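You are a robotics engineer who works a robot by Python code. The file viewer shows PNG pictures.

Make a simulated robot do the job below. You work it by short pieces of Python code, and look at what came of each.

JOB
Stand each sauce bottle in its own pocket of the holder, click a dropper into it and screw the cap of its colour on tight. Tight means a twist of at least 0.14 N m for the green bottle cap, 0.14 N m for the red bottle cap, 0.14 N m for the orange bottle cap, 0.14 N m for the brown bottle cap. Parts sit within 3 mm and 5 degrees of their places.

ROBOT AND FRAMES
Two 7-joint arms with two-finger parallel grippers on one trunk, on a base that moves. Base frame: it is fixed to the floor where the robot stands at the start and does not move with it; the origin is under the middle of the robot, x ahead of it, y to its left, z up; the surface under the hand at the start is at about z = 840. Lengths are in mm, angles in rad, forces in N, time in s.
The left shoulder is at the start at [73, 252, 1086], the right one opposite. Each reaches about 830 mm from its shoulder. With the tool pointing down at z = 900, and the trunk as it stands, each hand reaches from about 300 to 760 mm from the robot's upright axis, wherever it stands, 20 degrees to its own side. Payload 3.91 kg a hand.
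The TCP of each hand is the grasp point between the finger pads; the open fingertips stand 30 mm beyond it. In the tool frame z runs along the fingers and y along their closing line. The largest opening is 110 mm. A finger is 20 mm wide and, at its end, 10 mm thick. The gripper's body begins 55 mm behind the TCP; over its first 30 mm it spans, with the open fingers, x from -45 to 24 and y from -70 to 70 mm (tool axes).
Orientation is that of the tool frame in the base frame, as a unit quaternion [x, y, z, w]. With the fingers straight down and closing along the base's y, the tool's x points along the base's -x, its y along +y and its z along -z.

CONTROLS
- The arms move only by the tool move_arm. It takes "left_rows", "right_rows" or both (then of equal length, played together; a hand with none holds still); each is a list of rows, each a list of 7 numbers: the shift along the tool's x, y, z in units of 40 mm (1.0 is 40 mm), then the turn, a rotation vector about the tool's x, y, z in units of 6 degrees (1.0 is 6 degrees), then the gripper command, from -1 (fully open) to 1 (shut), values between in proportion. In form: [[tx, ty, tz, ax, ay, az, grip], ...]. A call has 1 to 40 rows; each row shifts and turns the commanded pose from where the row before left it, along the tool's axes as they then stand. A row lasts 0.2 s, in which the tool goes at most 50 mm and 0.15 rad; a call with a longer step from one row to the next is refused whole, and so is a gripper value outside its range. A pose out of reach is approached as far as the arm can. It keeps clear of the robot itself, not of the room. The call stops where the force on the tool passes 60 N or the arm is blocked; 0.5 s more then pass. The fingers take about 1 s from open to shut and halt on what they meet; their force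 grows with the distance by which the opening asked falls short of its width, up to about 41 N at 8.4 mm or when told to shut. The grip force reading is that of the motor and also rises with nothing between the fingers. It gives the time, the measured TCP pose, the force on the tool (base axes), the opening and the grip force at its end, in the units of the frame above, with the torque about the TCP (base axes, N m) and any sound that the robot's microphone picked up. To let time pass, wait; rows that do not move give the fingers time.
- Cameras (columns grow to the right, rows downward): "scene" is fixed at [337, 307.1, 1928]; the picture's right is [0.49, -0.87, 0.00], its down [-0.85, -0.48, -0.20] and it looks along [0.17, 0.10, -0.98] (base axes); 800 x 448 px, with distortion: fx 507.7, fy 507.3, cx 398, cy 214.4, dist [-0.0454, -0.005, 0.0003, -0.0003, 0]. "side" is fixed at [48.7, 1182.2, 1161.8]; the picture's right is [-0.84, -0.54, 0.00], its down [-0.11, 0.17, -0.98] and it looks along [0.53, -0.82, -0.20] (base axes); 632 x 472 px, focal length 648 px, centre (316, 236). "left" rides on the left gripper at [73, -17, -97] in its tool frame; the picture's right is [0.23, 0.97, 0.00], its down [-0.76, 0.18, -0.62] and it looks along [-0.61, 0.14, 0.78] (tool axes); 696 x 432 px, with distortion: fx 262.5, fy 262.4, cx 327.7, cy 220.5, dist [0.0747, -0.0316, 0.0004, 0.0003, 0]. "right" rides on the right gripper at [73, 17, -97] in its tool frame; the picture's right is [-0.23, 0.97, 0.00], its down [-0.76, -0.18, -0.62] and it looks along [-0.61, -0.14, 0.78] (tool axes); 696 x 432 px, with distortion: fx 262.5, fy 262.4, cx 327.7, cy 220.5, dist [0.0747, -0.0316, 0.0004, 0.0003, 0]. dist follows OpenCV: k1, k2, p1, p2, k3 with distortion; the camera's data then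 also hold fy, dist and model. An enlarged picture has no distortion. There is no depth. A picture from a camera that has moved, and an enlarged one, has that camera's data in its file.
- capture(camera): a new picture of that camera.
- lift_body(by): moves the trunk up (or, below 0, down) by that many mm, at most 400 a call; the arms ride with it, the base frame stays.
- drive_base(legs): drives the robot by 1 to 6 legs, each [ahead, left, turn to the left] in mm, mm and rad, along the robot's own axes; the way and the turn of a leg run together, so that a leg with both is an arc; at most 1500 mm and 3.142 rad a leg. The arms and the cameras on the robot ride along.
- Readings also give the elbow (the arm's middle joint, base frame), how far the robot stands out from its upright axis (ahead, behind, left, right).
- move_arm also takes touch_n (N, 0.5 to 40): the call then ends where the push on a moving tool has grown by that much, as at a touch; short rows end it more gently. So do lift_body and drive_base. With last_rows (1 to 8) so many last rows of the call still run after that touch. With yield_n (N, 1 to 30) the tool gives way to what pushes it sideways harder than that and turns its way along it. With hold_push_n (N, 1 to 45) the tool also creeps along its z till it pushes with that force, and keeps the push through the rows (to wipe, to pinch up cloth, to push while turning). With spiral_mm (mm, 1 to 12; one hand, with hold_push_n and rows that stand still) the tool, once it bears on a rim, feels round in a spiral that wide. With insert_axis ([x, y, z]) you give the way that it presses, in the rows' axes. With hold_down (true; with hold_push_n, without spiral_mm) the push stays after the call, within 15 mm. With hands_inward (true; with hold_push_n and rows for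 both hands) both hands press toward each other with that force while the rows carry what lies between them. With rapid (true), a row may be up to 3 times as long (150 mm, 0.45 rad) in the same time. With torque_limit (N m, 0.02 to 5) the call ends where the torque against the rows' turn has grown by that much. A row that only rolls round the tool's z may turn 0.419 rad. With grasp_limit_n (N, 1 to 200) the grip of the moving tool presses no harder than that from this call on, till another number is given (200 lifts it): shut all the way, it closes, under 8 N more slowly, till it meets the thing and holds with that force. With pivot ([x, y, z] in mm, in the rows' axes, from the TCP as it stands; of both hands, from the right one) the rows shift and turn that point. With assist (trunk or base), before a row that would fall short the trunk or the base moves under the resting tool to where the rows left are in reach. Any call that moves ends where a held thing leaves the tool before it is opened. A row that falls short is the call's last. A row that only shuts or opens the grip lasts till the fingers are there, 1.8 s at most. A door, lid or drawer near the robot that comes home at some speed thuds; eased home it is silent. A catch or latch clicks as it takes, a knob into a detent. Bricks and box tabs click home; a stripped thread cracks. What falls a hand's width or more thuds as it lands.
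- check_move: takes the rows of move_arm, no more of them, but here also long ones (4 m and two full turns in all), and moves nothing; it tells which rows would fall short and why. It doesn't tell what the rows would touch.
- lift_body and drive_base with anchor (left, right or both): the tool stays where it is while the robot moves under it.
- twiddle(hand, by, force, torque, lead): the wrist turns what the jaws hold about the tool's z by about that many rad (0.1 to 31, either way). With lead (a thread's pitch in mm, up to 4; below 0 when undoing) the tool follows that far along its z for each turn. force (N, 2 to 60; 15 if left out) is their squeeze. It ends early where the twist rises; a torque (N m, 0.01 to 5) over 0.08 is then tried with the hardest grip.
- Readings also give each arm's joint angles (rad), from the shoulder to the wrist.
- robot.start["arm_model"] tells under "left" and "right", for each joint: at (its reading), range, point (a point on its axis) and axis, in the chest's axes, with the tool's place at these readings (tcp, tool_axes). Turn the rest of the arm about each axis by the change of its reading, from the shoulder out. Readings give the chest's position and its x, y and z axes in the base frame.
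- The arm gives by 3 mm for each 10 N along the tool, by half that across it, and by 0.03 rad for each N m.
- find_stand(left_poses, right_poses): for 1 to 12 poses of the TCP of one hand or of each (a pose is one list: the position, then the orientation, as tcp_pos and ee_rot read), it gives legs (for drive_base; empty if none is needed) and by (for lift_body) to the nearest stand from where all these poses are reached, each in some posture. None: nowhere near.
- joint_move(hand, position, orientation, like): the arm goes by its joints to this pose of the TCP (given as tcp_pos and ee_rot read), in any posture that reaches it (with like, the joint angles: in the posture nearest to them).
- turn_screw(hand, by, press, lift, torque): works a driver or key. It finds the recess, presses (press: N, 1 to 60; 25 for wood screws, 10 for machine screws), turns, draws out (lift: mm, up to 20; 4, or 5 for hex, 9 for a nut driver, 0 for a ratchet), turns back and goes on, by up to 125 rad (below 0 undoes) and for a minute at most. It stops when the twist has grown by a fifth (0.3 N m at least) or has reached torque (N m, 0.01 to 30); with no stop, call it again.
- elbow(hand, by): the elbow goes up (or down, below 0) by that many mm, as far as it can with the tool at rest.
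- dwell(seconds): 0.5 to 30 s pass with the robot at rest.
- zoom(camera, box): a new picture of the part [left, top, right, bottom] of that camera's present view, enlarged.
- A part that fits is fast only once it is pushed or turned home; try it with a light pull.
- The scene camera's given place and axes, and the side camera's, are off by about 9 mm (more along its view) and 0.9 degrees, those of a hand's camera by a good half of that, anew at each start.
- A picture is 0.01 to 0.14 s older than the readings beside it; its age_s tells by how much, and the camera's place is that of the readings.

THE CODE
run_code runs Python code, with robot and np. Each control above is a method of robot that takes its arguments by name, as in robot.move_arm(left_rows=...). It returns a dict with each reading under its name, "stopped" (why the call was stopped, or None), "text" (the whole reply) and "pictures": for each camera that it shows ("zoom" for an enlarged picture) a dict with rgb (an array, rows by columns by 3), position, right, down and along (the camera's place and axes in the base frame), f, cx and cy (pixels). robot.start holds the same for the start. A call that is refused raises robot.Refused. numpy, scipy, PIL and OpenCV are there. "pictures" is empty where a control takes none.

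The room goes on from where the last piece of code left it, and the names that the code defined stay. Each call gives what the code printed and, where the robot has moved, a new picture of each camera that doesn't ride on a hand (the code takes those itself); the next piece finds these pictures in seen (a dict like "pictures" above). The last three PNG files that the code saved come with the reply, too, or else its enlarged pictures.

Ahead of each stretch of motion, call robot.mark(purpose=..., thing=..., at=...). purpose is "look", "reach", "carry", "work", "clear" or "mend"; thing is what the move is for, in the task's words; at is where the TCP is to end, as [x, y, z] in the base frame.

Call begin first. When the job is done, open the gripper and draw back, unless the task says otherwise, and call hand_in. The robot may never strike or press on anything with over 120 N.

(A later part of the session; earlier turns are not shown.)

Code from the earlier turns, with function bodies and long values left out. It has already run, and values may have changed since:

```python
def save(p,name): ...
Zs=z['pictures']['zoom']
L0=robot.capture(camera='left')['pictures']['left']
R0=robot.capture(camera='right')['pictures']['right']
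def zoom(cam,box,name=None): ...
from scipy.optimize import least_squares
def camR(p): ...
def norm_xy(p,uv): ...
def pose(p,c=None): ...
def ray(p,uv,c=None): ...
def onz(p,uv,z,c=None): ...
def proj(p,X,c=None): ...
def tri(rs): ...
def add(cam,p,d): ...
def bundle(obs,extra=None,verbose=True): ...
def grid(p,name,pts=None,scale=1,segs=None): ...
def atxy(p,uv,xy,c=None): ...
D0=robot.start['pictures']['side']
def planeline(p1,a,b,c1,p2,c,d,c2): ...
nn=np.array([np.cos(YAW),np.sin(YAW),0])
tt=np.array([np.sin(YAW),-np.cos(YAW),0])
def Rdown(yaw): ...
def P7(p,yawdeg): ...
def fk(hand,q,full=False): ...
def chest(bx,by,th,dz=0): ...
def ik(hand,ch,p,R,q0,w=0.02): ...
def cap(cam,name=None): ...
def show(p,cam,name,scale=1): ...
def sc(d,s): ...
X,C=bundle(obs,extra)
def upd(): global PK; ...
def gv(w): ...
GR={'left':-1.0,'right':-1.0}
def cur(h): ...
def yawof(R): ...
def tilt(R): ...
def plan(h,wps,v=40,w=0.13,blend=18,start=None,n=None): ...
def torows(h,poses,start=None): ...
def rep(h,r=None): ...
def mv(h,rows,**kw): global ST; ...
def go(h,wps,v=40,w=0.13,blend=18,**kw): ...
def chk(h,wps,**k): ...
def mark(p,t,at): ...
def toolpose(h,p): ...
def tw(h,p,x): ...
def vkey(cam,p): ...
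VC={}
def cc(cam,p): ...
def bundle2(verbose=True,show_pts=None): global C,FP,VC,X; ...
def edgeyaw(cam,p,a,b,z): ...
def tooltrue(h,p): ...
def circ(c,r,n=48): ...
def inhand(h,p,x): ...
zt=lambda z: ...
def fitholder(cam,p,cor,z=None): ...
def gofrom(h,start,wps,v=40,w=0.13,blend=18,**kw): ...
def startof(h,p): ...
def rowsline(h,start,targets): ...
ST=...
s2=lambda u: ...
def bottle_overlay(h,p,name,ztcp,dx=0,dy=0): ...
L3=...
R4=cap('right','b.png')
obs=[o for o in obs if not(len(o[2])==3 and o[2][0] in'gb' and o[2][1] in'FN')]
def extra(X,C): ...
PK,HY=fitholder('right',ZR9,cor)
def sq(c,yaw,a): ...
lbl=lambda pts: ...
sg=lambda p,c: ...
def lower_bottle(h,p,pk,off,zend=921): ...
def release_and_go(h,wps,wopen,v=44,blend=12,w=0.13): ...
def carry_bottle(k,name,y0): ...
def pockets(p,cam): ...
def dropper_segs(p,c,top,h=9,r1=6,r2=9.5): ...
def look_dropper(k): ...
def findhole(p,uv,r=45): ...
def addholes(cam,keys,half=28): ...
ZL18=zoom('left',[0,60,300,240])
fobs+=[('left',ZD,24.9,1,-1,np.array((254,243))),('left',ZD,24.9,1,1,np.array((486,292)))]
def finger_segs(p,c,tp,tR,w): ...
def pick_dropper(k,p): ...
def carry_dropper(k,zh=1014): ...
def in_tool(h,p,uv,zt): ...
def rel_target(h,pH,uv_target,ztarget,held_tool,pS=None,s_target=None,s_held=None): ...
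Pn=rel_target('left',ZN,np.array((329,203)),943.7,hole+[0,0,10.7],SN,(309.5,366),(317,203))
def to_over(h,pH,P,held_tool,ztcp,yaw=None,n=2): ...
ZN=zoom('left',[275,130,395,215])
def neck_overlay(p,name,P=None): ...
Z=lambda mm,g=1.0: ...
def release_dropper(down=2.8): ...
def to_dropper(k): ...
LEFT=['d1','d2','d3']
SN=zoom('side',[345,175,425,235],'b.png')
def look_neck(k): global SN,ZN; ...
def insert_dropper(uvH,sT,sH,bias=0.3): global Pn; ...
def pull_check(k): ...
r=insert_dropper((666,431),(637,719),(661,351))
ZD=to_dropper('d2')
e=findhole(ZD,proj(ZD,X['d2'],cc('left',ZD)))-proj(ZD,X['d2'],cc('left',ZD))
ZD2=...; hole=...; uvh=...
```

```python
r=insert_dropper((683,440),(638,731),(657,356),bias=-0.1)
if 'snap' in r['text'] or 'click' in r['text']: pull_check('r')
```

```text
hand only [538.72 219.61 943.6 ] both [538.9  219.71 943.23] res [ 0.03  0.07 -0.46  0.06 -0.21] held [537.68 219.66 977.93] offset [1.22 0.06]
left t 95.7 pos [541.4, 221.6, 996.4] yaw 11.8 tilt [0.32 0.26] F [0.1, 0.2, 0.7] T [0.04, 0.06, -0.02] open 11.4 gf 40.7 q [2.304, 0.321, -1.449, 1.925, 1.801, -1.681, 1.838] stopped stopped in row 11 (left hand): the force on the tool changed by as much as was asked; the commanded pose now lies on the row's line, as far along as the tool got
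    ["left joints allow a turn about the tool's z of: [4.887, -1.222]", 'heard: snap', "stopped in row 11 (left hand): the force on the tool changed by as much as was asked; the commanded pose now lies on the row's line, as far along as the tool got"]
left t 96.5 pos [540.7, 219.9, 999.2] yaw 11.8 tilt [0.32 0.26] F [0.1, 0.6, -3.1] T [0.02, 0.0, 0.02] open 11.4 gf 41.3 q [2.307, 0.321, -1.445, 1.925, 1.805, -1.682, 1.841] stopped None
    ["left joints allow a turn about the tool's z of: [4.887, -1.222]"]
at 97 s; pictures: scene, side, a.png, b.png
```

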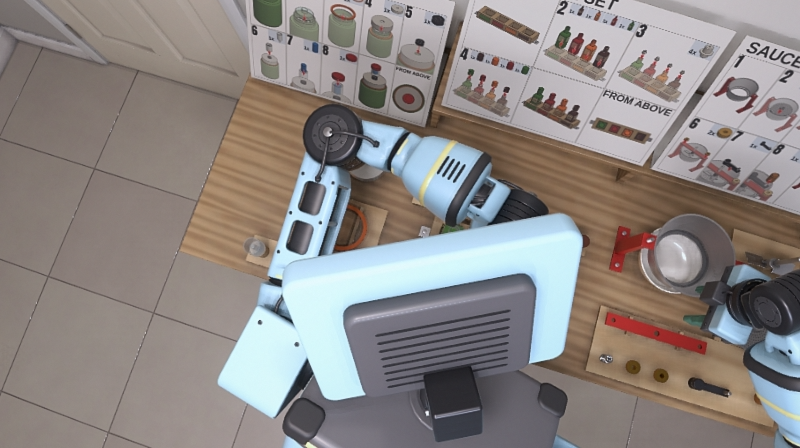

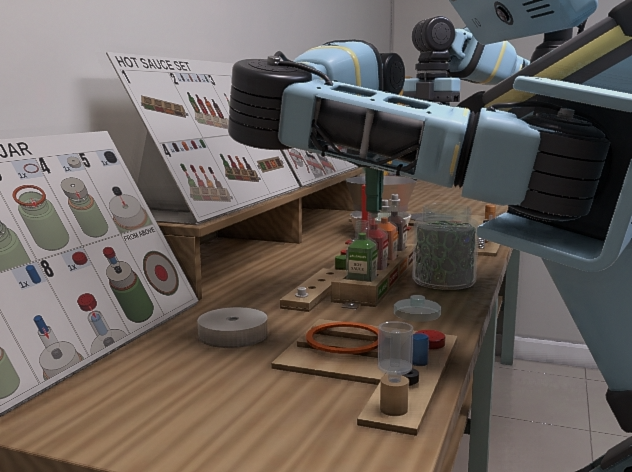

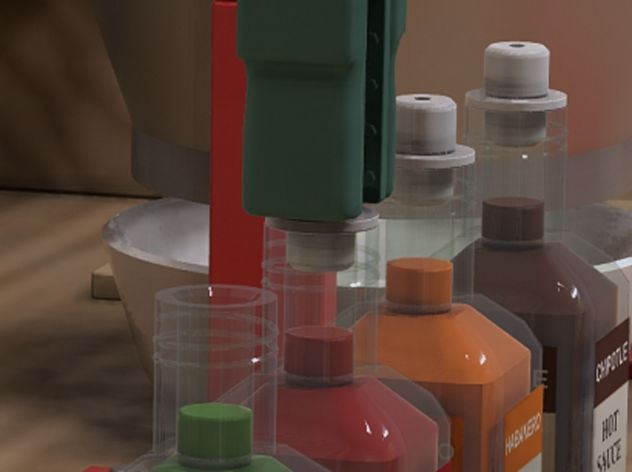

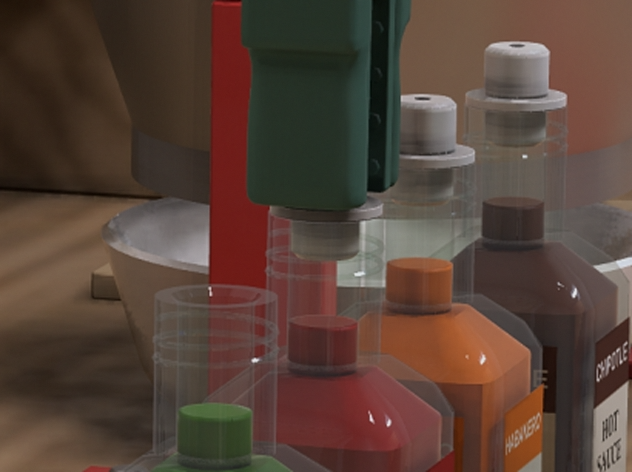

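```python
release_dropper(3.0); ZD=to_dropper('d1'); bundle2(verbose=False); print(startof('left',ZD)[0],X['d1'],VC[vkey('left',ZD)])
e=findhole(ZD,proj(ZD,X['d1'],cc('left',ZD)))-proj(ZD,X['d1'],cc('left',ZD)); print(e)
if np.abs(e).max()<6:
    ZD2,uvh=pick_dropper('d1',ZD); LEFT.remove('d1')
    hole=in_tool('left',ZD2,uvh,21.0); print(hole)
    if 10<ST['left_opening']<13 and np.abs(hole[:2]).max()<2.5:
        carry_dropper('g',1011); look_neck('g')
```

```text
left t 97.2 pos [540.7, 219.8, 996.9] yaw 11.8 tilt [0.32 0.26] F [-0.5, 0.1, -0.3] T [-0.02, 0.0, -0.01] open 25.4 gf 0.0 q [2.304, 0.321, -1.447, 1.927, 1.799, -1.681, 1.841] stopped None
    ["left joints allow a turn about the tool's z of: [4.887, -1.222]"]
left t 100.1 pos [586.2, 374.7, 904.1] yaw 11.6 tilt [ 0.47 -0.07] F [0.1, 0.0, -0.3] T [-0.02, 0.0, 0.03] open 25.4 gf 0.1 q [2.108, 0.775, -1.511, 2.063, 1.587, -1.62, 1.499] stopped None
    ["left joints allow a turn about the tool's z of: [4.363, -1.396]"]
d1 [348.55 216.29] [359.32 218.48]
[584.46 373.83 904.23] [584.19 374.5  866.6 ] [-0.85 -0.13  0.    0.   -0.   -0.  ]
[0.79 0.1 ]
left t 101.7 pos [584.9, 376.3, 890.1] yaw 11.8 tilt [ 0.02 -0.23] F [0.1, -0.5, -0.1] T [0.01, 0.02, 0.0] open 11.4 gf 40.7 q [2.077, 0.785, -1.524, 2.065, 1.56, -1.599, 1.491] stopped None
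    ["left joints allow a turn about the tool's z of: [4.363, -1.396]"]
hole [350.25 309.2 ] pred [352.67 312.34] tp [583.43 376.18 889.89]
[ 0.43 -0.35 21.  ]
left t 104.3 pos [524.9, 293.0, 1008.5] yaw 11.3 tilt [-0.11 -0.01] F [-0.3, -0.2, 0.6] T [0.0, 0.0, 0.01] open 11.3 gf 40.8 q [2.281, 0.539, -1.389, 2.103, 1.841, -1.726, 1.803] stopped None
    ["left joints allow a turn about the tool's z of: [4.887, -1.222]"]
pred(2x) [664.75 467.66] [[629.8  752.7 ]
 [663.76 371.26]] tp [ 522.96  292.41 1008.83]
at 104 s; pictures: scene, side, a.png, b.png, c.png
```

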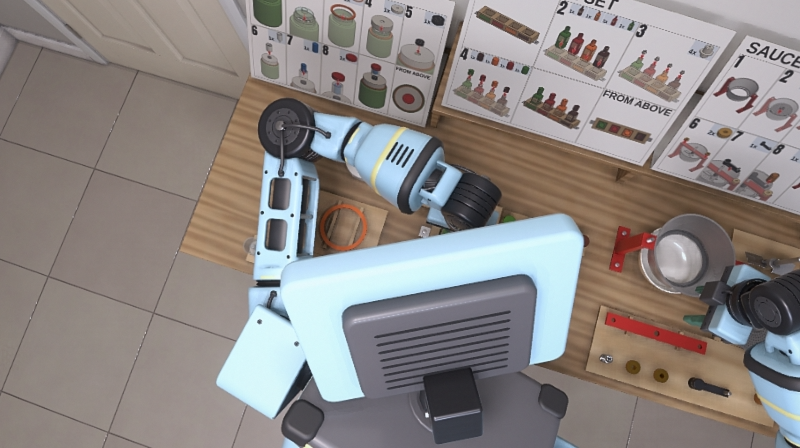

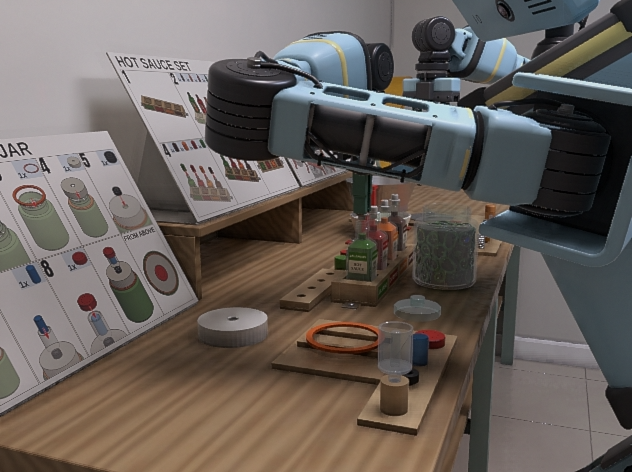

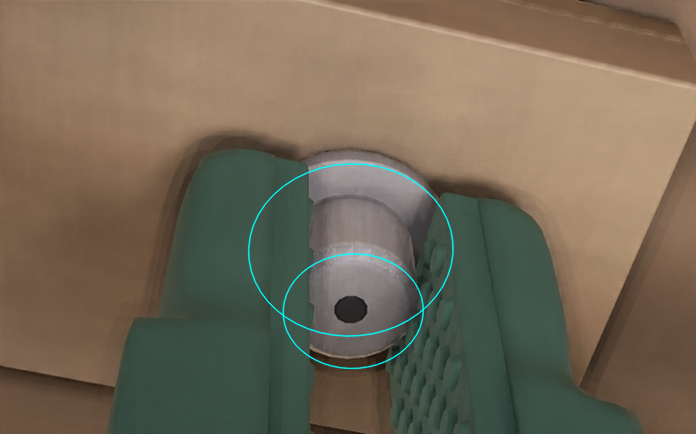

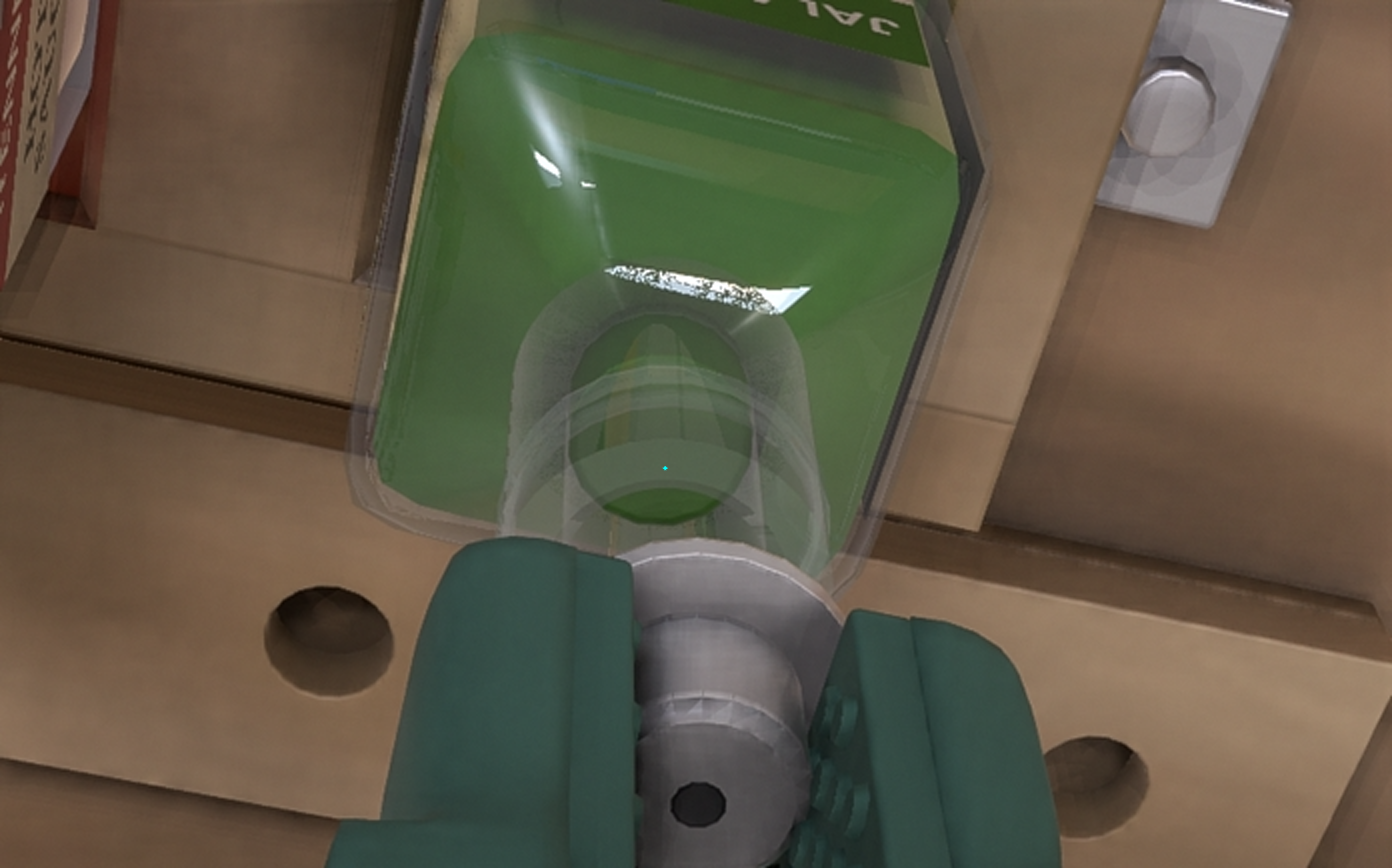

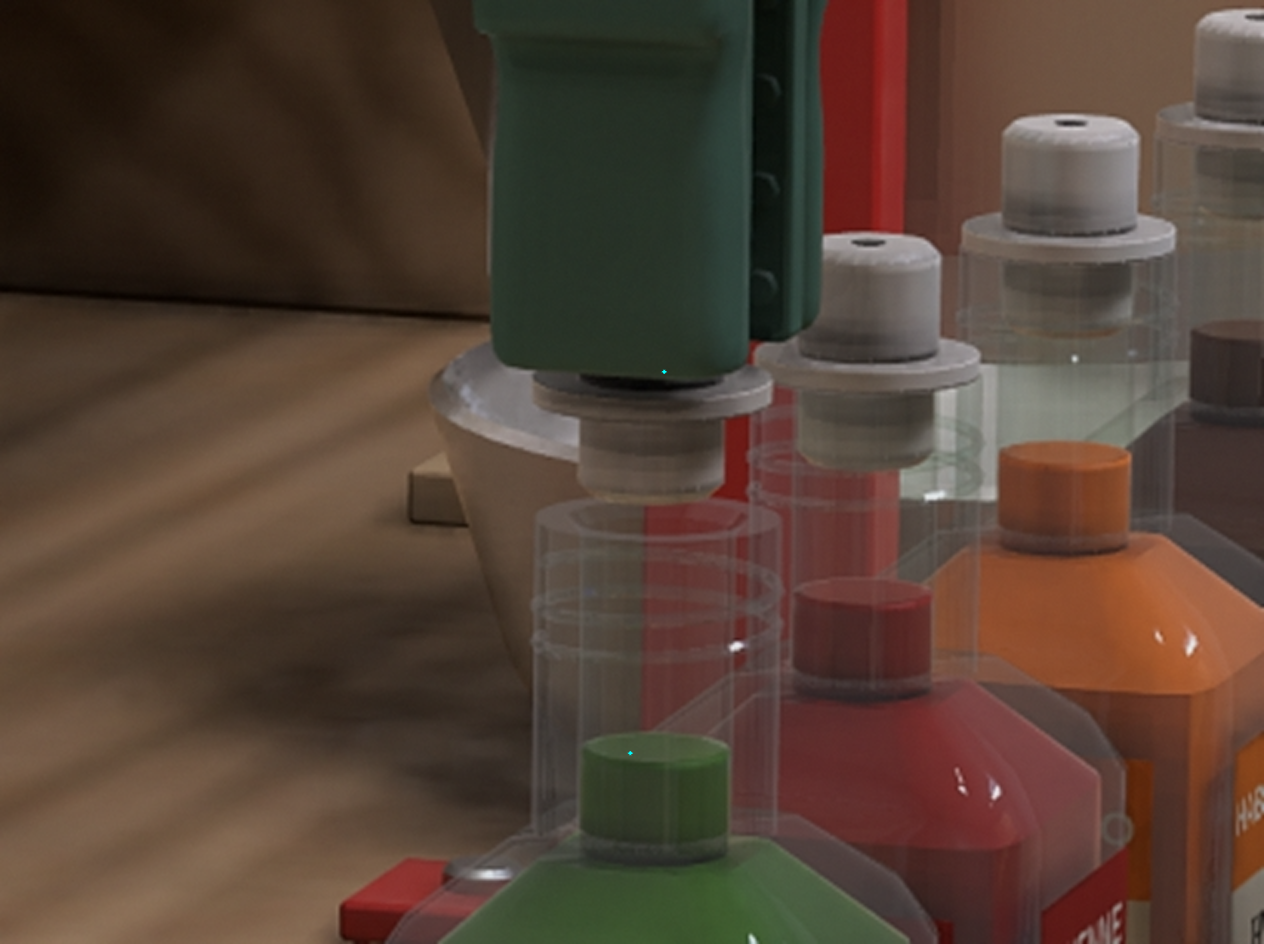

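```python
hole=in_tool('left',ZN,findhole(ZN,s2((698,805))),22.5); print(hole)
Pn=rel_target('left',ZN,s2((660,441)),943.6,hole+[0,0,10.7],SN,s2((656,748)),s2((653,394)))
st=startof('left',ZN); tgt=Pn-Rdown(np.radians(HY)).apply([hole[0],hole[1],0]); z0=st[0][2]
mark('work','dropper',[tgt[0],tgt[1],998])
r=mv('left',rowsline('left',st,[([tgt[0],tgt[1],z],HY,1.0) for z in [z0-0.5,z0-1.5]+list(z0-np.arange(3,20,2.0))]),touch_n=12)
if 'snap' in r['text']: pull_check('g')
```

```text
[-0.58 -0.24 22.5 ]
hand only [523.64 290.71 943.6 ] both [523.5  290.62 944.15] res [-0.07  0.44  0.69  0.34  0.77] held [523.43 292.33 975.63] offset [ 0.08 -1.71]
left t 107.1 pos [524.4, 289.4, 998.8] yaw 11.8 tilt [0.77 0.31] F [0.1, 0.4, 0.9] T [0.02, 0.01, 0.02] open 11.4 gf 40.6 q [2.288, 0.536, -1.415, 2.119, 1.82, -1.703, 1.824] stopped stopped in row 11 (left hand): the force on the tool changed by as much as was asked; the commanded pose now lies on the row's line, as far along as the tool got
    ["left joints allow a turn about the tool's z of: [4.887, -1.222]", 'heard: snap', "stopped in row 11 (left hand): the force on the tool changed by as much as was asked; the commanded pose now lies on the row's line, as far along as the tool got"]
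left t 107.9 pos [523.5, 287.8, 1000.0] yaw 11.5 tilt [0.22 0.14] F [1.0, 0.3, -2.4] T [0.05, -0.08, 0.05] open 10.8 gf 41.0 q [2.288, 0.536, -1.41, 2.115, 1.831, -1.705, 1.815] stopped None
    ["left joints allow a turn about the tool's z of: [4.887, -1.222]"]
at 108 s; pictures: scene, side, a.png, b.png
```

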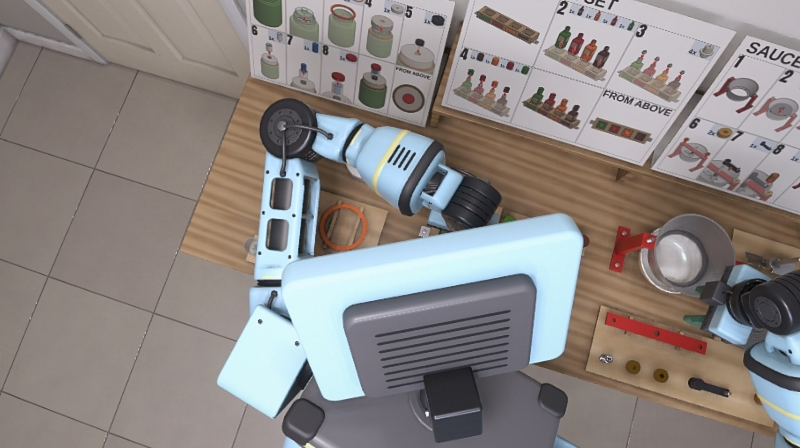

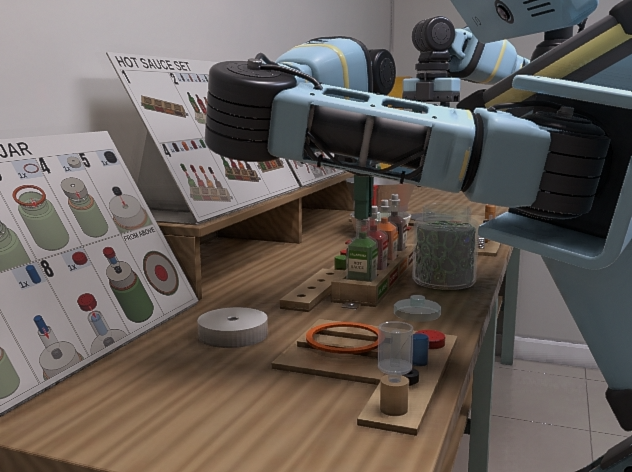

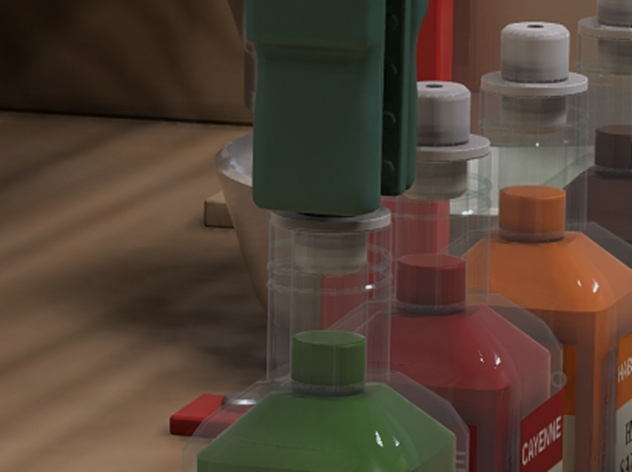

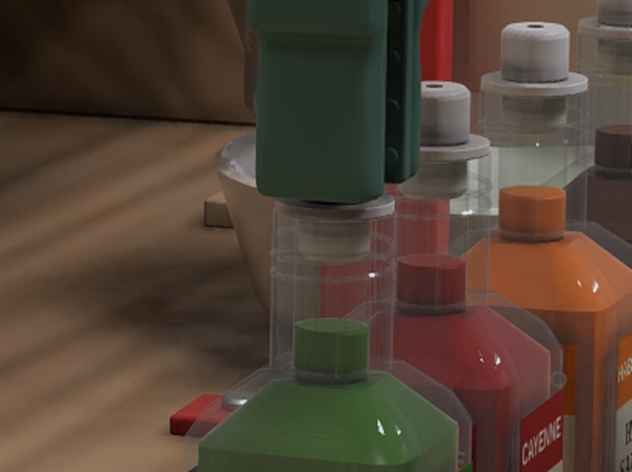

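```python
for h,p,uvs in(('left',L0,[(125,277),(545,325),(62,372),(610,417)]),('right',R0,[(625,255),(120,324)])):
    for uv in uvs:
        a=in_tool(h,p,uv,-55); print(h,uv,a)
bolt=tri([ray(L3,(33,315),cc('left',L3)),ray(Zs,(315,14),C['side']),ray(R4,(52,10),cc('right',R4))]); print('bolt top',bolt,(bolt-X['cb'])@tt,(bolt-X['cb'])@nn)
for uv in[(222,125),(455,135),(511,104),(282,96)]: pass
for uv in[(22,266),(78,277),(86,305),(20,298)]:
    P=onz(L3,uv,bolt[2]-16,cc('left',L3)); print(uv,P,(P-X['cb'])@tt,(P-X['cb'])@nn)
for uv in[(152,172),(168,176),(172,202)]:
    P=onz(L3,uv,842,cc('left',L3)); print('foot',uv,P,(P-X['cb'])@tt,(P-X['cb'])@nn)
add('left',ZL18,sc(dict(cg=(1161,497),cr=(732,440)),2)); bundle2(verbose=False); print({k:X[k] for k in('cg','cr','co','cb')})
c=cc('left',ZL18); grid(ZL18,'a.png',scale=2,segs=[proj(ZL18,circ(X[k]-[0,0,dz],r),c) for k in('cg','cr','co') for dz,r in((0,12.8),(1,13.8),(31,13.8))])
CH=(np.array(ST['chest position']),np.array(ST['chest axes']).T)
for P in([540,540,1090],[580,520,1110],[600,500,1100],[560,520,1130]):
    q,e,m=ik('left',CH,P,Rdown(0.2).as_matrix(),ST['left_joint angles']); pts=CH[0]+fk('left',q,True)[2]@CH[1].T
    print(P,round(m,2),pts[3],proj(D0,pts[[2,3,4,5]],C['side']).round().tolist(),proj(D0,np.array(P)-[0,0,30],C['side']))
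for k,P,y in(('cg',X['cg'],191.7),('cb',X['cb'],191.7)):
    print(k,ik('right',CH,[P[0],P[1],888],Rdown(np.radians(y)).as_matrix(),[2.2,0.4,-1.5,1.7,1.6,-1.6,-2]))
```

```text
left (125, 277) [ 21.53 -56.35 -55.  ]
left (545, 325) [ 26.07  49.53 -55.  ]
left (62, 372) [-36.07 -87.5  -55.  ]
left (610, 417) [-32.54 131.76 -55.  ]
right (625, 255) [ 20.92  56.74 -55.  ]
right (120, 324) [ 22.03 -47.71 -55.  ]
bolt top [ 768.41 -171.76  950.95] 230.752357778129 68.73200871164606
(22, 266) [725.07 -93.99 934.95] 145.71126640495913 42.3578073536751
(78, 277) [722.76 -58.95 934.95] 110.95122462121957 47.32128809090789
(86, 305) [761.55 -56.3  934.95] 116.35559042411775 85.82732600857734
(20, 298) [ 772.12 -103.6   934.95] 164.8228074335024 86.41989301180477
foot (152, 172) [677.8  -54.06 842.  ] 96.8906921787436 4.336718281085416
foot (168, 176) [676.06 -40.52 842.  ] 83.28676151263407 5.432582186153472
foot (172, 202) [706.7  -34.45 842.  ] 83.66940631285132 36.659851412794175
{'cg': array([613.98, 194.43, 872.59]), 'cr': array([627.36, 150.41, 872.63]), 'co': array([637.83,  92.15, 872.66]), 'cb': array([653.49,  39.82, 872.52])}
[540, 540, 1090] 0.03 [ 352.93  747.66 1148.82] [[489.0, 158.0], [284.0, 109.0], [250.0, 52.0], [253.0, -10.0]] [256.82 177.2 ]
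[580, 520, 1110] 0.05 [ 384.9   723.19 1173.61] [[482.0, 149.0], [269.0, 79.0], [236.0, 30.0], [236.0, -22.0]] [241.18 158.16]
[600, 500, 1100] 0.1 [ 402.91  709.41 1177.64] [[478.0, 147.0], [262.0, 75.0], [231.0, 33.0], [234.0, -10.0]] [239.   163.67]
[560, 520, 1130] 0.0 [ 377.72  725.7  1179.33] [[484.0, 148.0], [274.0, 72.0], [244.0, 17.0], [249.0, -41.0]] [253.13 143.18]
cg (array([ 2.17,  0.24, -1.66,  1.67,  1.62, -1.49, -1.92]), np.float64(0.06005238233947522), np.float64(0.5161951802313784))
cb (array([ 2.15,  0.63, -1.64,  1.76,  1.59, -1.52, -2.22]), np.float64(0.0650101655277243), np.float64(0.4884479660851728))
at 108 s; pictures: a.png
```

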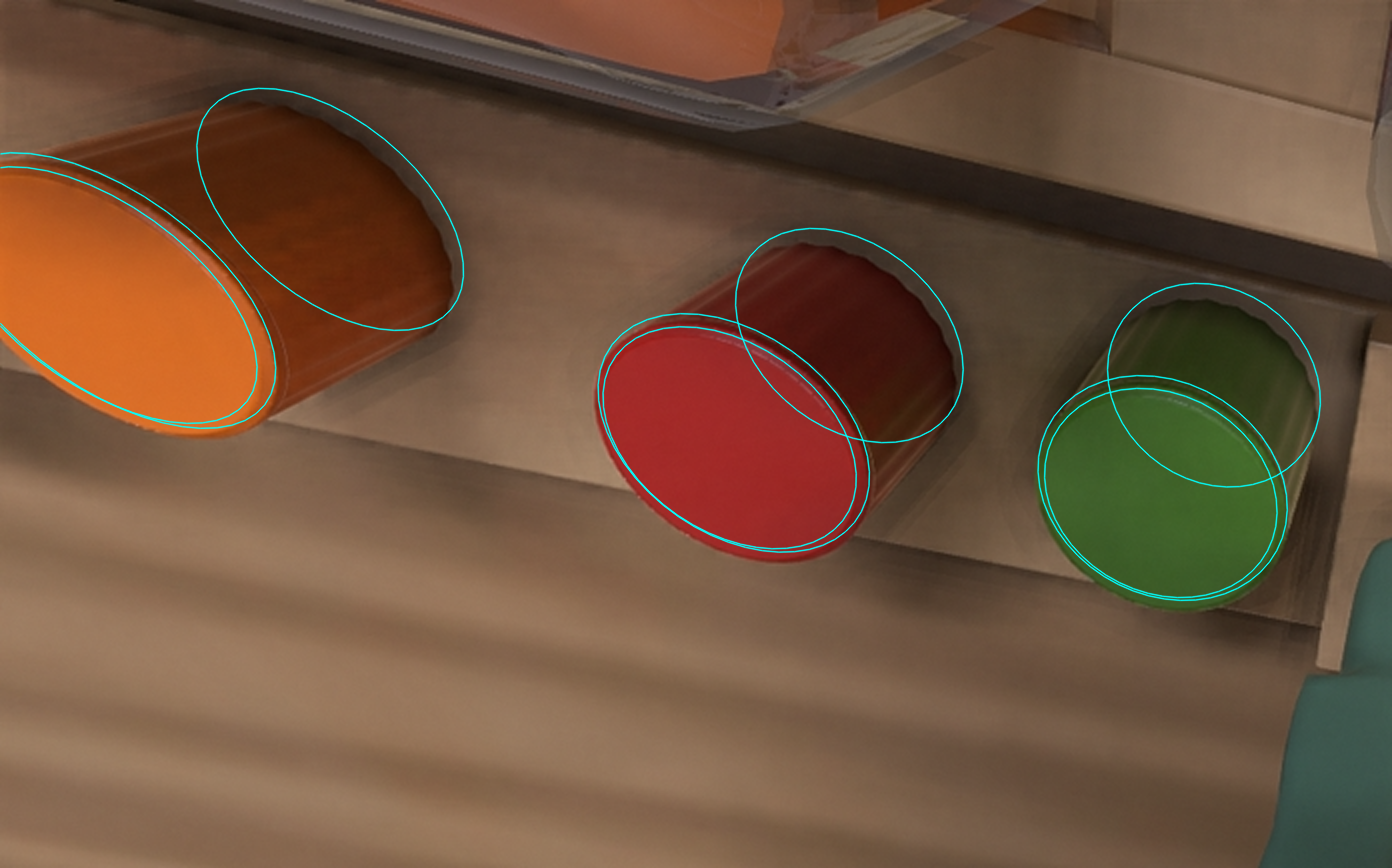

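```python
release_dropper(3.0)
pl=cur('left')[0]; c=X['cg']; YC=HY+180
WL=[([pl[0],pl[1],1035],HY,gv(25)),([560,400,1085],HY,gv(50)),([595,515,1100],HY,gv(70))]
WR=[([605,30,1075],145,gv(40)),([c[0]+4,c[1]-6,1035],YC,gv(36)),([c[0]+2,c[1],960],YC,gv(36)),([c[0],c[1],912],YC,gv(36))]
pR=plan('right',WR,v=38,w=0.115,blend=12); pL=plan('left',WL,v=36,blend=14); print(len(pR),len(pL))
rR=torows('right',pR); rL=torows('left',pL); rL+= [[0,0,0,0,0,0,rL[-1][6]]]*(len(rR)-len(rL))
print([round(float(np.linalg.norm(a[0]-pL[min(i,len(pL)-1)][0]))) for i,a in enumerate(pR)])
t=robot.check_move(left_rows=rL,right_rows=rR)['text']; print(t)
if 'every row' in t:
    mark('reach','green bottle cap',[c[0],c[1],888]); ST=robot.move_arm(left_rows=rL,right_rows=rR); GR['left']=rL[-1][6]; GR['right']=rR[-1][6]; rep('left'); rep('right')
    R5=cap('right','b.png'); ZC=zoom('right',[130,80,530,330]); cR=cc('right',ZC)
    grid(ZC,'a.png',scale=2,segs=[proj(ZC,circ(X[k]-[0,0,dz],r),cR) for k in('cg','cr','co') for dz,r in((0,12.8),(30,13.8))])
    SC=zoom('side',[300,195,420,285],'c.png')
```

```text
left t 108.6 pos [523.1, 289.6, 998.5] yaw 11.5 tilt [0.22 0.14] F [-0.3, 0.3, 0.1] T [0.01, -0.04, -0.01] open 24.7 gf 0.0 q [2.286, 0.534, -1.412, 2.117, 1.827, -1.703, 1.817] stopped None
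    ["left joints allow a turn about the tool's z of: [4.887, -1.222]"]
25 11
[429, 422, 430, 440, 448, 457, 468, 479, 491, 498, 492, 474, 455, 436, 417, 398, 379, 361, 343, 336, 343, 352, 361, 368, 372]
every row is in reach
left t 114.0 pos [596.6, 515.6, 1098.5] yaw 11.9 tilt [-0.33 -0.15] F [-0.2, -0.3, -0.7] T [0.0, 0.05, -0.02] open 69.6 gf 0.1 q [2.519, 1.016, -1.48, 1.822, 1.913, -1.939, 1.093] stopped None
    ["left joints allow a turn about the tool's z of: [4.014, -1.92]", "right joints allow a turn about the tool's z of: [4.887, -1.047]"]
right t 114.0 pos [612.2, 194.2, 914.4] yaw -168.3 tilt [0.1  0.13] F [0.1, 0.1, -0.4] T [0.04, -0.01, -0.01] open 36.0 gf 0.1 q [2.154, 0.244, -1.58, 1.669, 1.614, -1.567, -1.929] stopped None
    ["left joints allow a turn about the tool's z of: [4.014, -1.92]", "right joints allow a turn about the tool's z of: [4.887, -1.047]"]
at 114 s; pictures: scene, side, b.png, a.png, c.png
```

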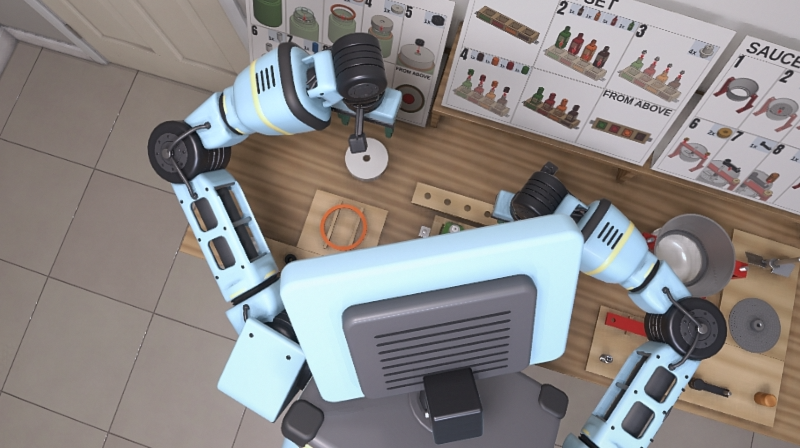

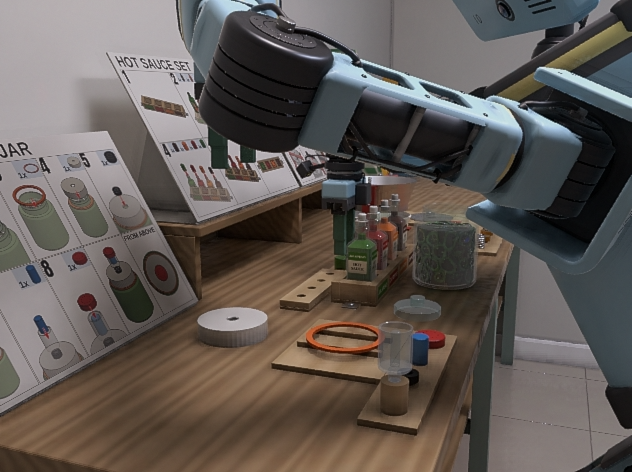

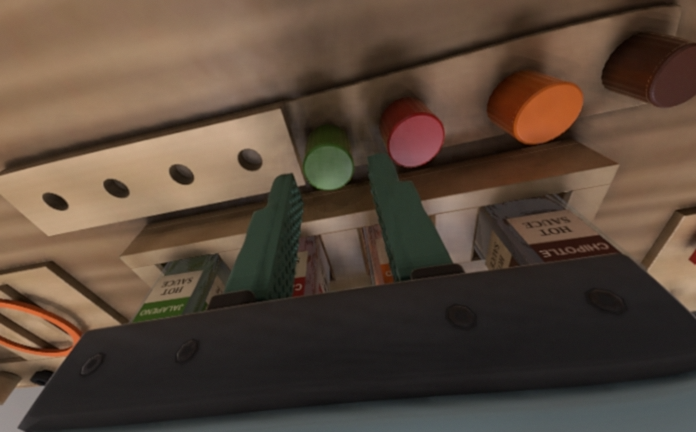

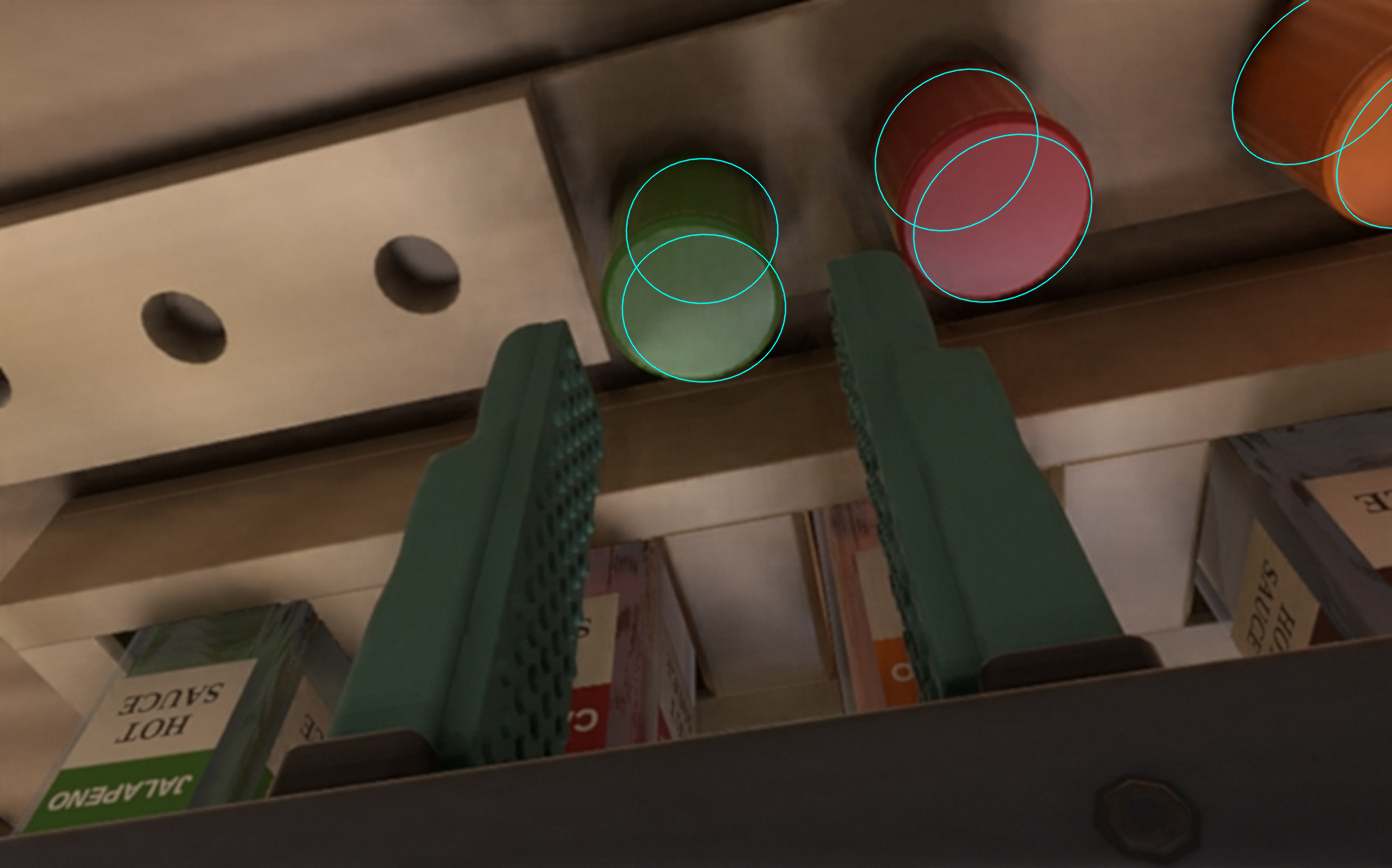

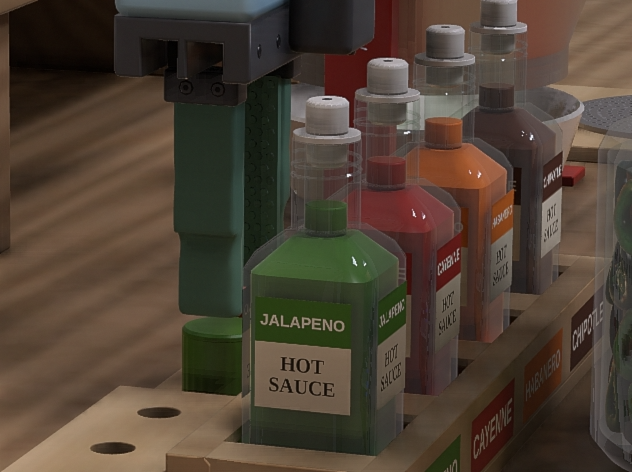

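```python
ZC2=zoom('right',[290,85,470,200]); ZC3=zoom('right',[470,25,696,200]); ZC4=zoom('right',[90,190,220,290])
grid(ZC2,'a.png',scale=2); show(ZC3,'right','b.png',2); show(ZC4,'right','c.png')
```

```text
b.png [('cb', (565.6, 151.7)), ('co', (242.9, 244.7)), ('hFR', (397.0, 357.5)), ('tab2', (315.1, 411.0))]
c.png [('d2', (155.9, 52.7)), ('hFL', (205.5, 290.1)), ('tab', (365.8, 317.4))]
at 114 s; pictures: a.png, b.png, c.png
```

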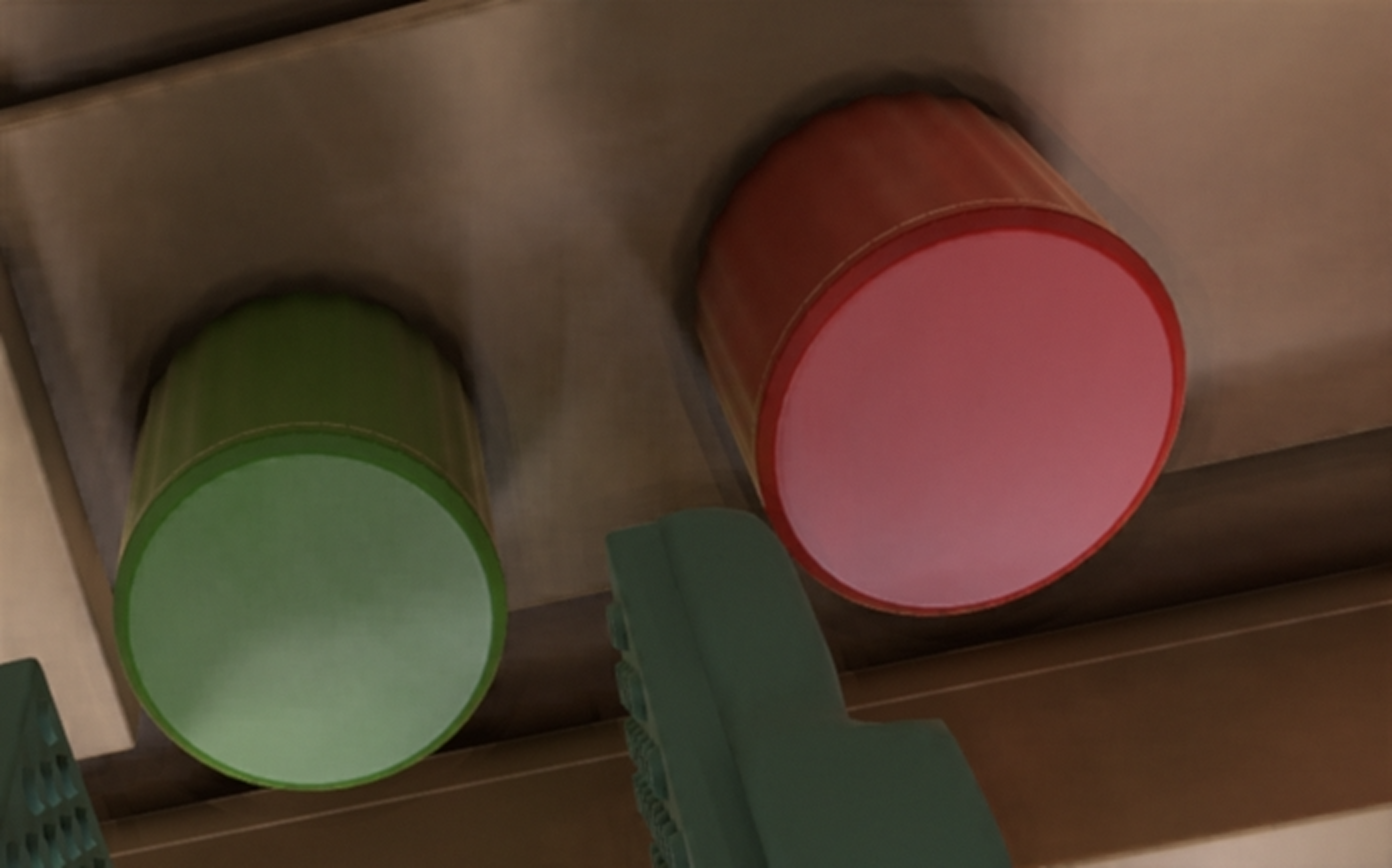

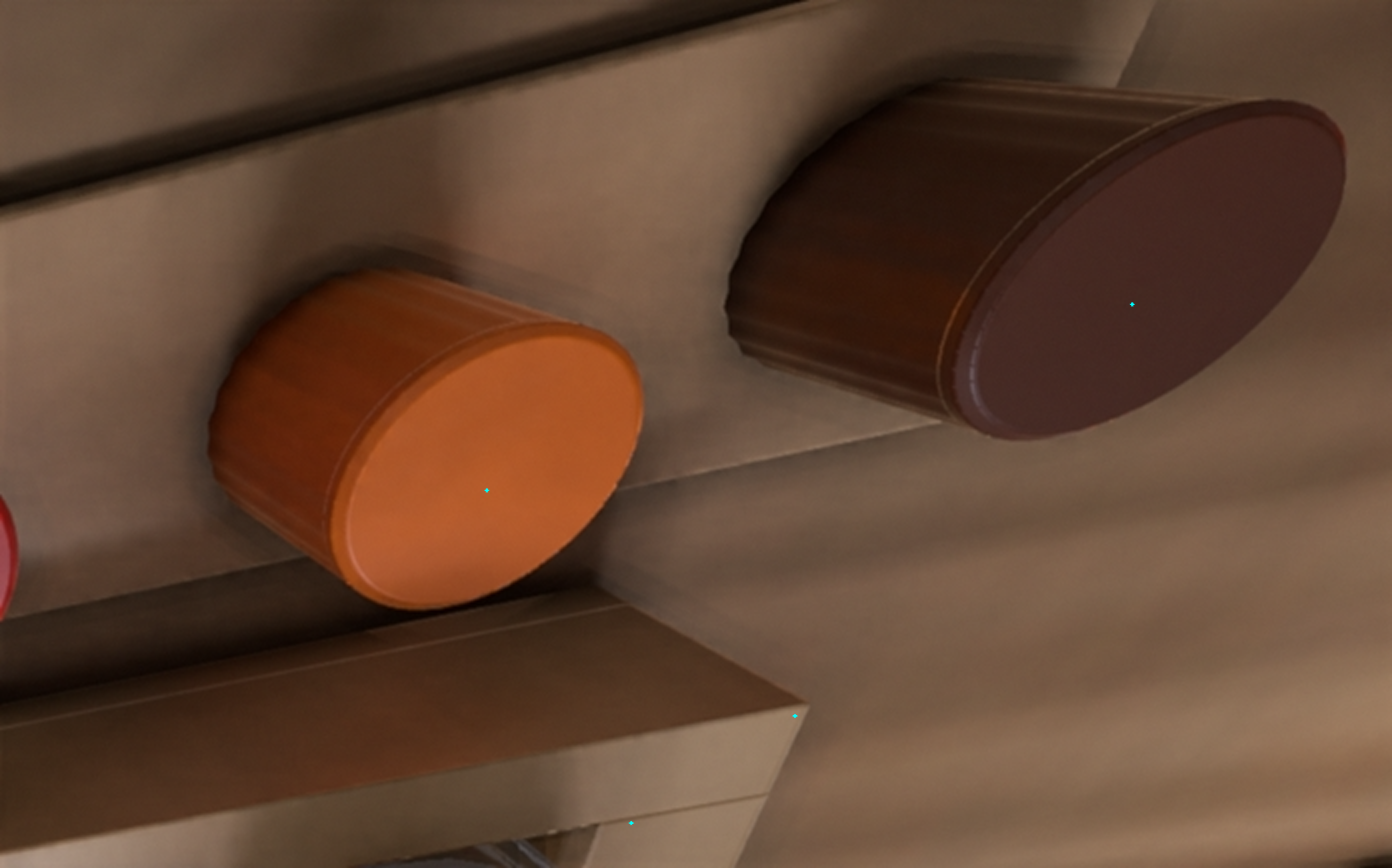

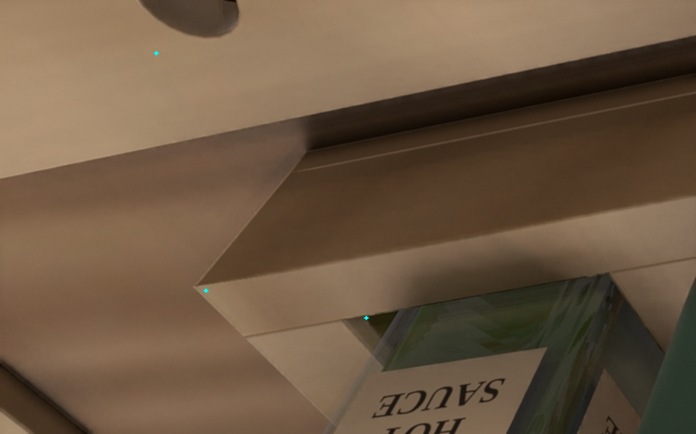

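```python
def rimfit(cam,p,pts,z):
    c=cc(cam,p); P=np.array([onz(p,s2(u),z,c) for u in pts])[:,:2]
    s=least_squares(lambda v:np.linalg.norm(P-v[:2],axis=1)-v[2],[*P.mean(0),12.7]); ctr=np.array([*s.x[:2],z]); print('rim',ctr,round(s.x[2],2),np.abs(s.fun).max().round(2))
    return proj(p,ctr,c)
zc=873
obs=[o for o in obs if o[1] is not ZL18]
add('left',ZL18,dict(cg=rimfit('left',ZL18,[(1047,480),(1281,512),(1145,396),(1183,608)],zc),cr=rimfit('left',ZL18,[(603,405),(857,485),(688,334),(778,560)],zc)))
add('right',ZC2,dict(cg=rimfit('right',ZC2,[(129,620),(492,620),(312,453),(310,784)],zc),cr=rimfit('right',ZC2,[(776,455),(1173,375),(1005,228),(945,608)],zc)))
add('right',ZC3,dict(co=rimfit('right',ZC3,[(348,535),(637,405),(555,335),(425,606)],zc),cb=rimfit('right',ZC3,[(973,380),(1343,165),(1280,114),(1030,438)],zc),hFR=s2((809,705))))
add('right',ZC4,dict(hFL=(193,287)))
fobs+=[('right',ZC2,36,1,1,s2((606,536))),('right',ZC2,36,1,-1,s2((37,657)))]
bundle2(show_pts=['cg','cr','co','cb','hFL','hFR'])
st=startof('right',ZC2); print(st[0],ST['right_tcp_pos'],yawof(st[1]),tilt(st[1]))
```

```text
rim [614.73 195.16 873.  ] 13.0 0.07
rim [628.31 150.73 873.  ] 13.0 0.14
rim [615.32 196.26 873.  ] 12.98 0.03
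rim [628.78 151.6  873.  ] 13.06 0.07
rim [639.   92.7 873. ] 13.19 0.16
rim [654.92  39.75 873.  ] 13.27 0.11
scene [-3.05  3.08 -0.87] [-0.16  0.03  0.24]
side [-0.41  1.2   1.76] [-0.58  0.51  0.24]
left [-4.38 -7.22 -2.13] [-0.25  0.09 -0.08]
right [-2.84  0.14  9.76] [ 0.1  -0.04  0.13]
finger [ 9.65  0.86 29.66] cost 69.01672092313979 473
left [ 498.5   48.6 1072.2] [0.03 1.37 0.58] [-0.04 -0.06  0.  ]
left [ 515.9  343.1 1001.1] [-0.86 -0.06  0.01] [ 0.01 -0.05 -0.01]
left [ 522.2  778.9 1125. ] [ 0.67 -0.17 -0.22] [0.03 0.02 0.  ]
left [ 522.5  300.2 1002.2] [ 0.53  0.66 -0.03] [-0.05  0.05  0.01]
left [ 535.3  255.4 1002.3] [ 0.14 -0.29  0.13] [ 0.03  0.   -0.01]
left [ 541.6  210.2 1002.3] [-0.31  1.55 -0.1 ] [-0.08  0.    0.03]
right [ 356.4   76.2 1228.9] [-0.48 -0.03 -1.28] [ 0.01  0.02 -0.05]
right [ 477.7  155.1 1074.7] [-0.34 -0.24  0.37] [ 0.01 -0.08 -0.03]
right [ 491.3  272.5 1230.5] [ 0.56 -0.22 -0.35] [ 0.06  0.07 -0.02]
right [ 573.7 -204.9 1184.6] [0.38 0.03 0.06] [-0.02  0.17 -0.02]
right [ 679.3   86.  1097.7] [ 0.25 -1.37 -0.13] [0.05 0.04 0.03]
right [ 688.5  191.4 1010.7] [1.   0.1  1.13] [-0.03 -0.04  0.01]
cg [614.57 195.07 872.58] [('sc', 1.5), ('le', 1.0), ('ri', 0.3), ('si', 0.5), ('ri', 1.8), ('le', 1.0), ('le', 0.7), ('ri', 1.7)]
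cr [628.03 150.8  872.6 ] [('sc', 0.8), ('le', 2.3), ('ri', 2.8), ('si', 0.5), ('ri', 0.5), ('ri', 0.3), ('le', 0.2), ('le', 0.5), ('ri', 1.0)]
co [638.26  92.5  872.62] [('sc', 1.0), ('le', 2.2), ('ri', 1.0), ('si', 0.5), ('ri', 0.6), ('ri', 0.9), ('ri', 0.4)]
cb [654.    40.02 872.49] [('sc', 1.7), ('le', 1.4), ('ri', 0.9), ('si', 0.4), ('ri', 0.5), ('ri', 0.6), ('le', 0.5), ('ri', 0.7), ('ri', 0.3)]
hFL [551.65 339.99 873.49] [('sc', 1.4), ('le', 0.9), ('ri', 2.8), ('si', 0.4), ('ri', 1.0), ('le', 0.8), ('le', 0.6), ('le', 0.5), ('ri', 0.2)]
hFR [612.57  46.28 873.69] [('sc', 0.4), ('le', 1.0), ('ri', 0.8), ('si', 3.0), ('ri', 0.7), ('ri', 0.6), ('ri', 0.9), ('ri', 1.5)]
fing res [[-1.0, 1.1], [1.1, -0.6], [0.4, 0.1], [0.2, 0.2], [-0.1, 1.6], [-1.6, -0.1], [-1.4, -1.6], [-1.4, -1.1], [-1.3, -1.1], [0.3, -0.1], [2.1, -2.3], [0.7, -0.3], [-0.9, -0.1], [0.1, 1.2], [0.4, 0.3], [0.1, -0.9], [0.1, -0.2], [0.1, 0.1]]
[612.78 192.73 912.86] [612.2, 194.2, 914.4] -168.424330907616 [0.01 0.18]
at 114 s; pictures: none, as the robot has not moved
```

```python
def pick_cap(k,st,c=None,yaw=None):
    global zgrab
    c=X[k] if c is None else c; yaw=YC if yaw is None else yaw; zt=888.5; z0=st[0][2]
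    rows=rowsline('right',st,[([c[0],c[1],z],yaw,gv(36)) for z in(z0-4,z0-10,z0-17,zt+2,zt)])
    rows+=[[0,0,0,0,0,0,gv(14)]]
    mv('right',rows)
    q=zoom('right',[270,125,410,225]); tp,tR=tooltrue('right',q); zgrab=zt-c[2]
    print('tp',tp)
    grid(q,'a.png',scale=2,segs=[inhand('right',q,circ([0,0,zgrab],13.0))])
    return q
ZC5=pick_cap('cg',st); SC=zoom('side',[310,225,390,285],'b.png')
```

```text
right t 115.7 pos [615.8, 195.2, 888.6] yaw -168.2 tilt [-0.34 -0.04] F [0.2, 0.2, 0.0] T [0.01, 0.0, 0.0] open 26.8 gf 40.8 q [2.112, 0.232, -1.602, 1.649, 1.58, -1.543, -1.936] stopped None
    ["right joints allow a turn about the tool's z of: [4.887, -1.047]"]
tp [616.32 195.45 889.2 ]
at 116 s; pictures: scene, side, a.png, b.png
```

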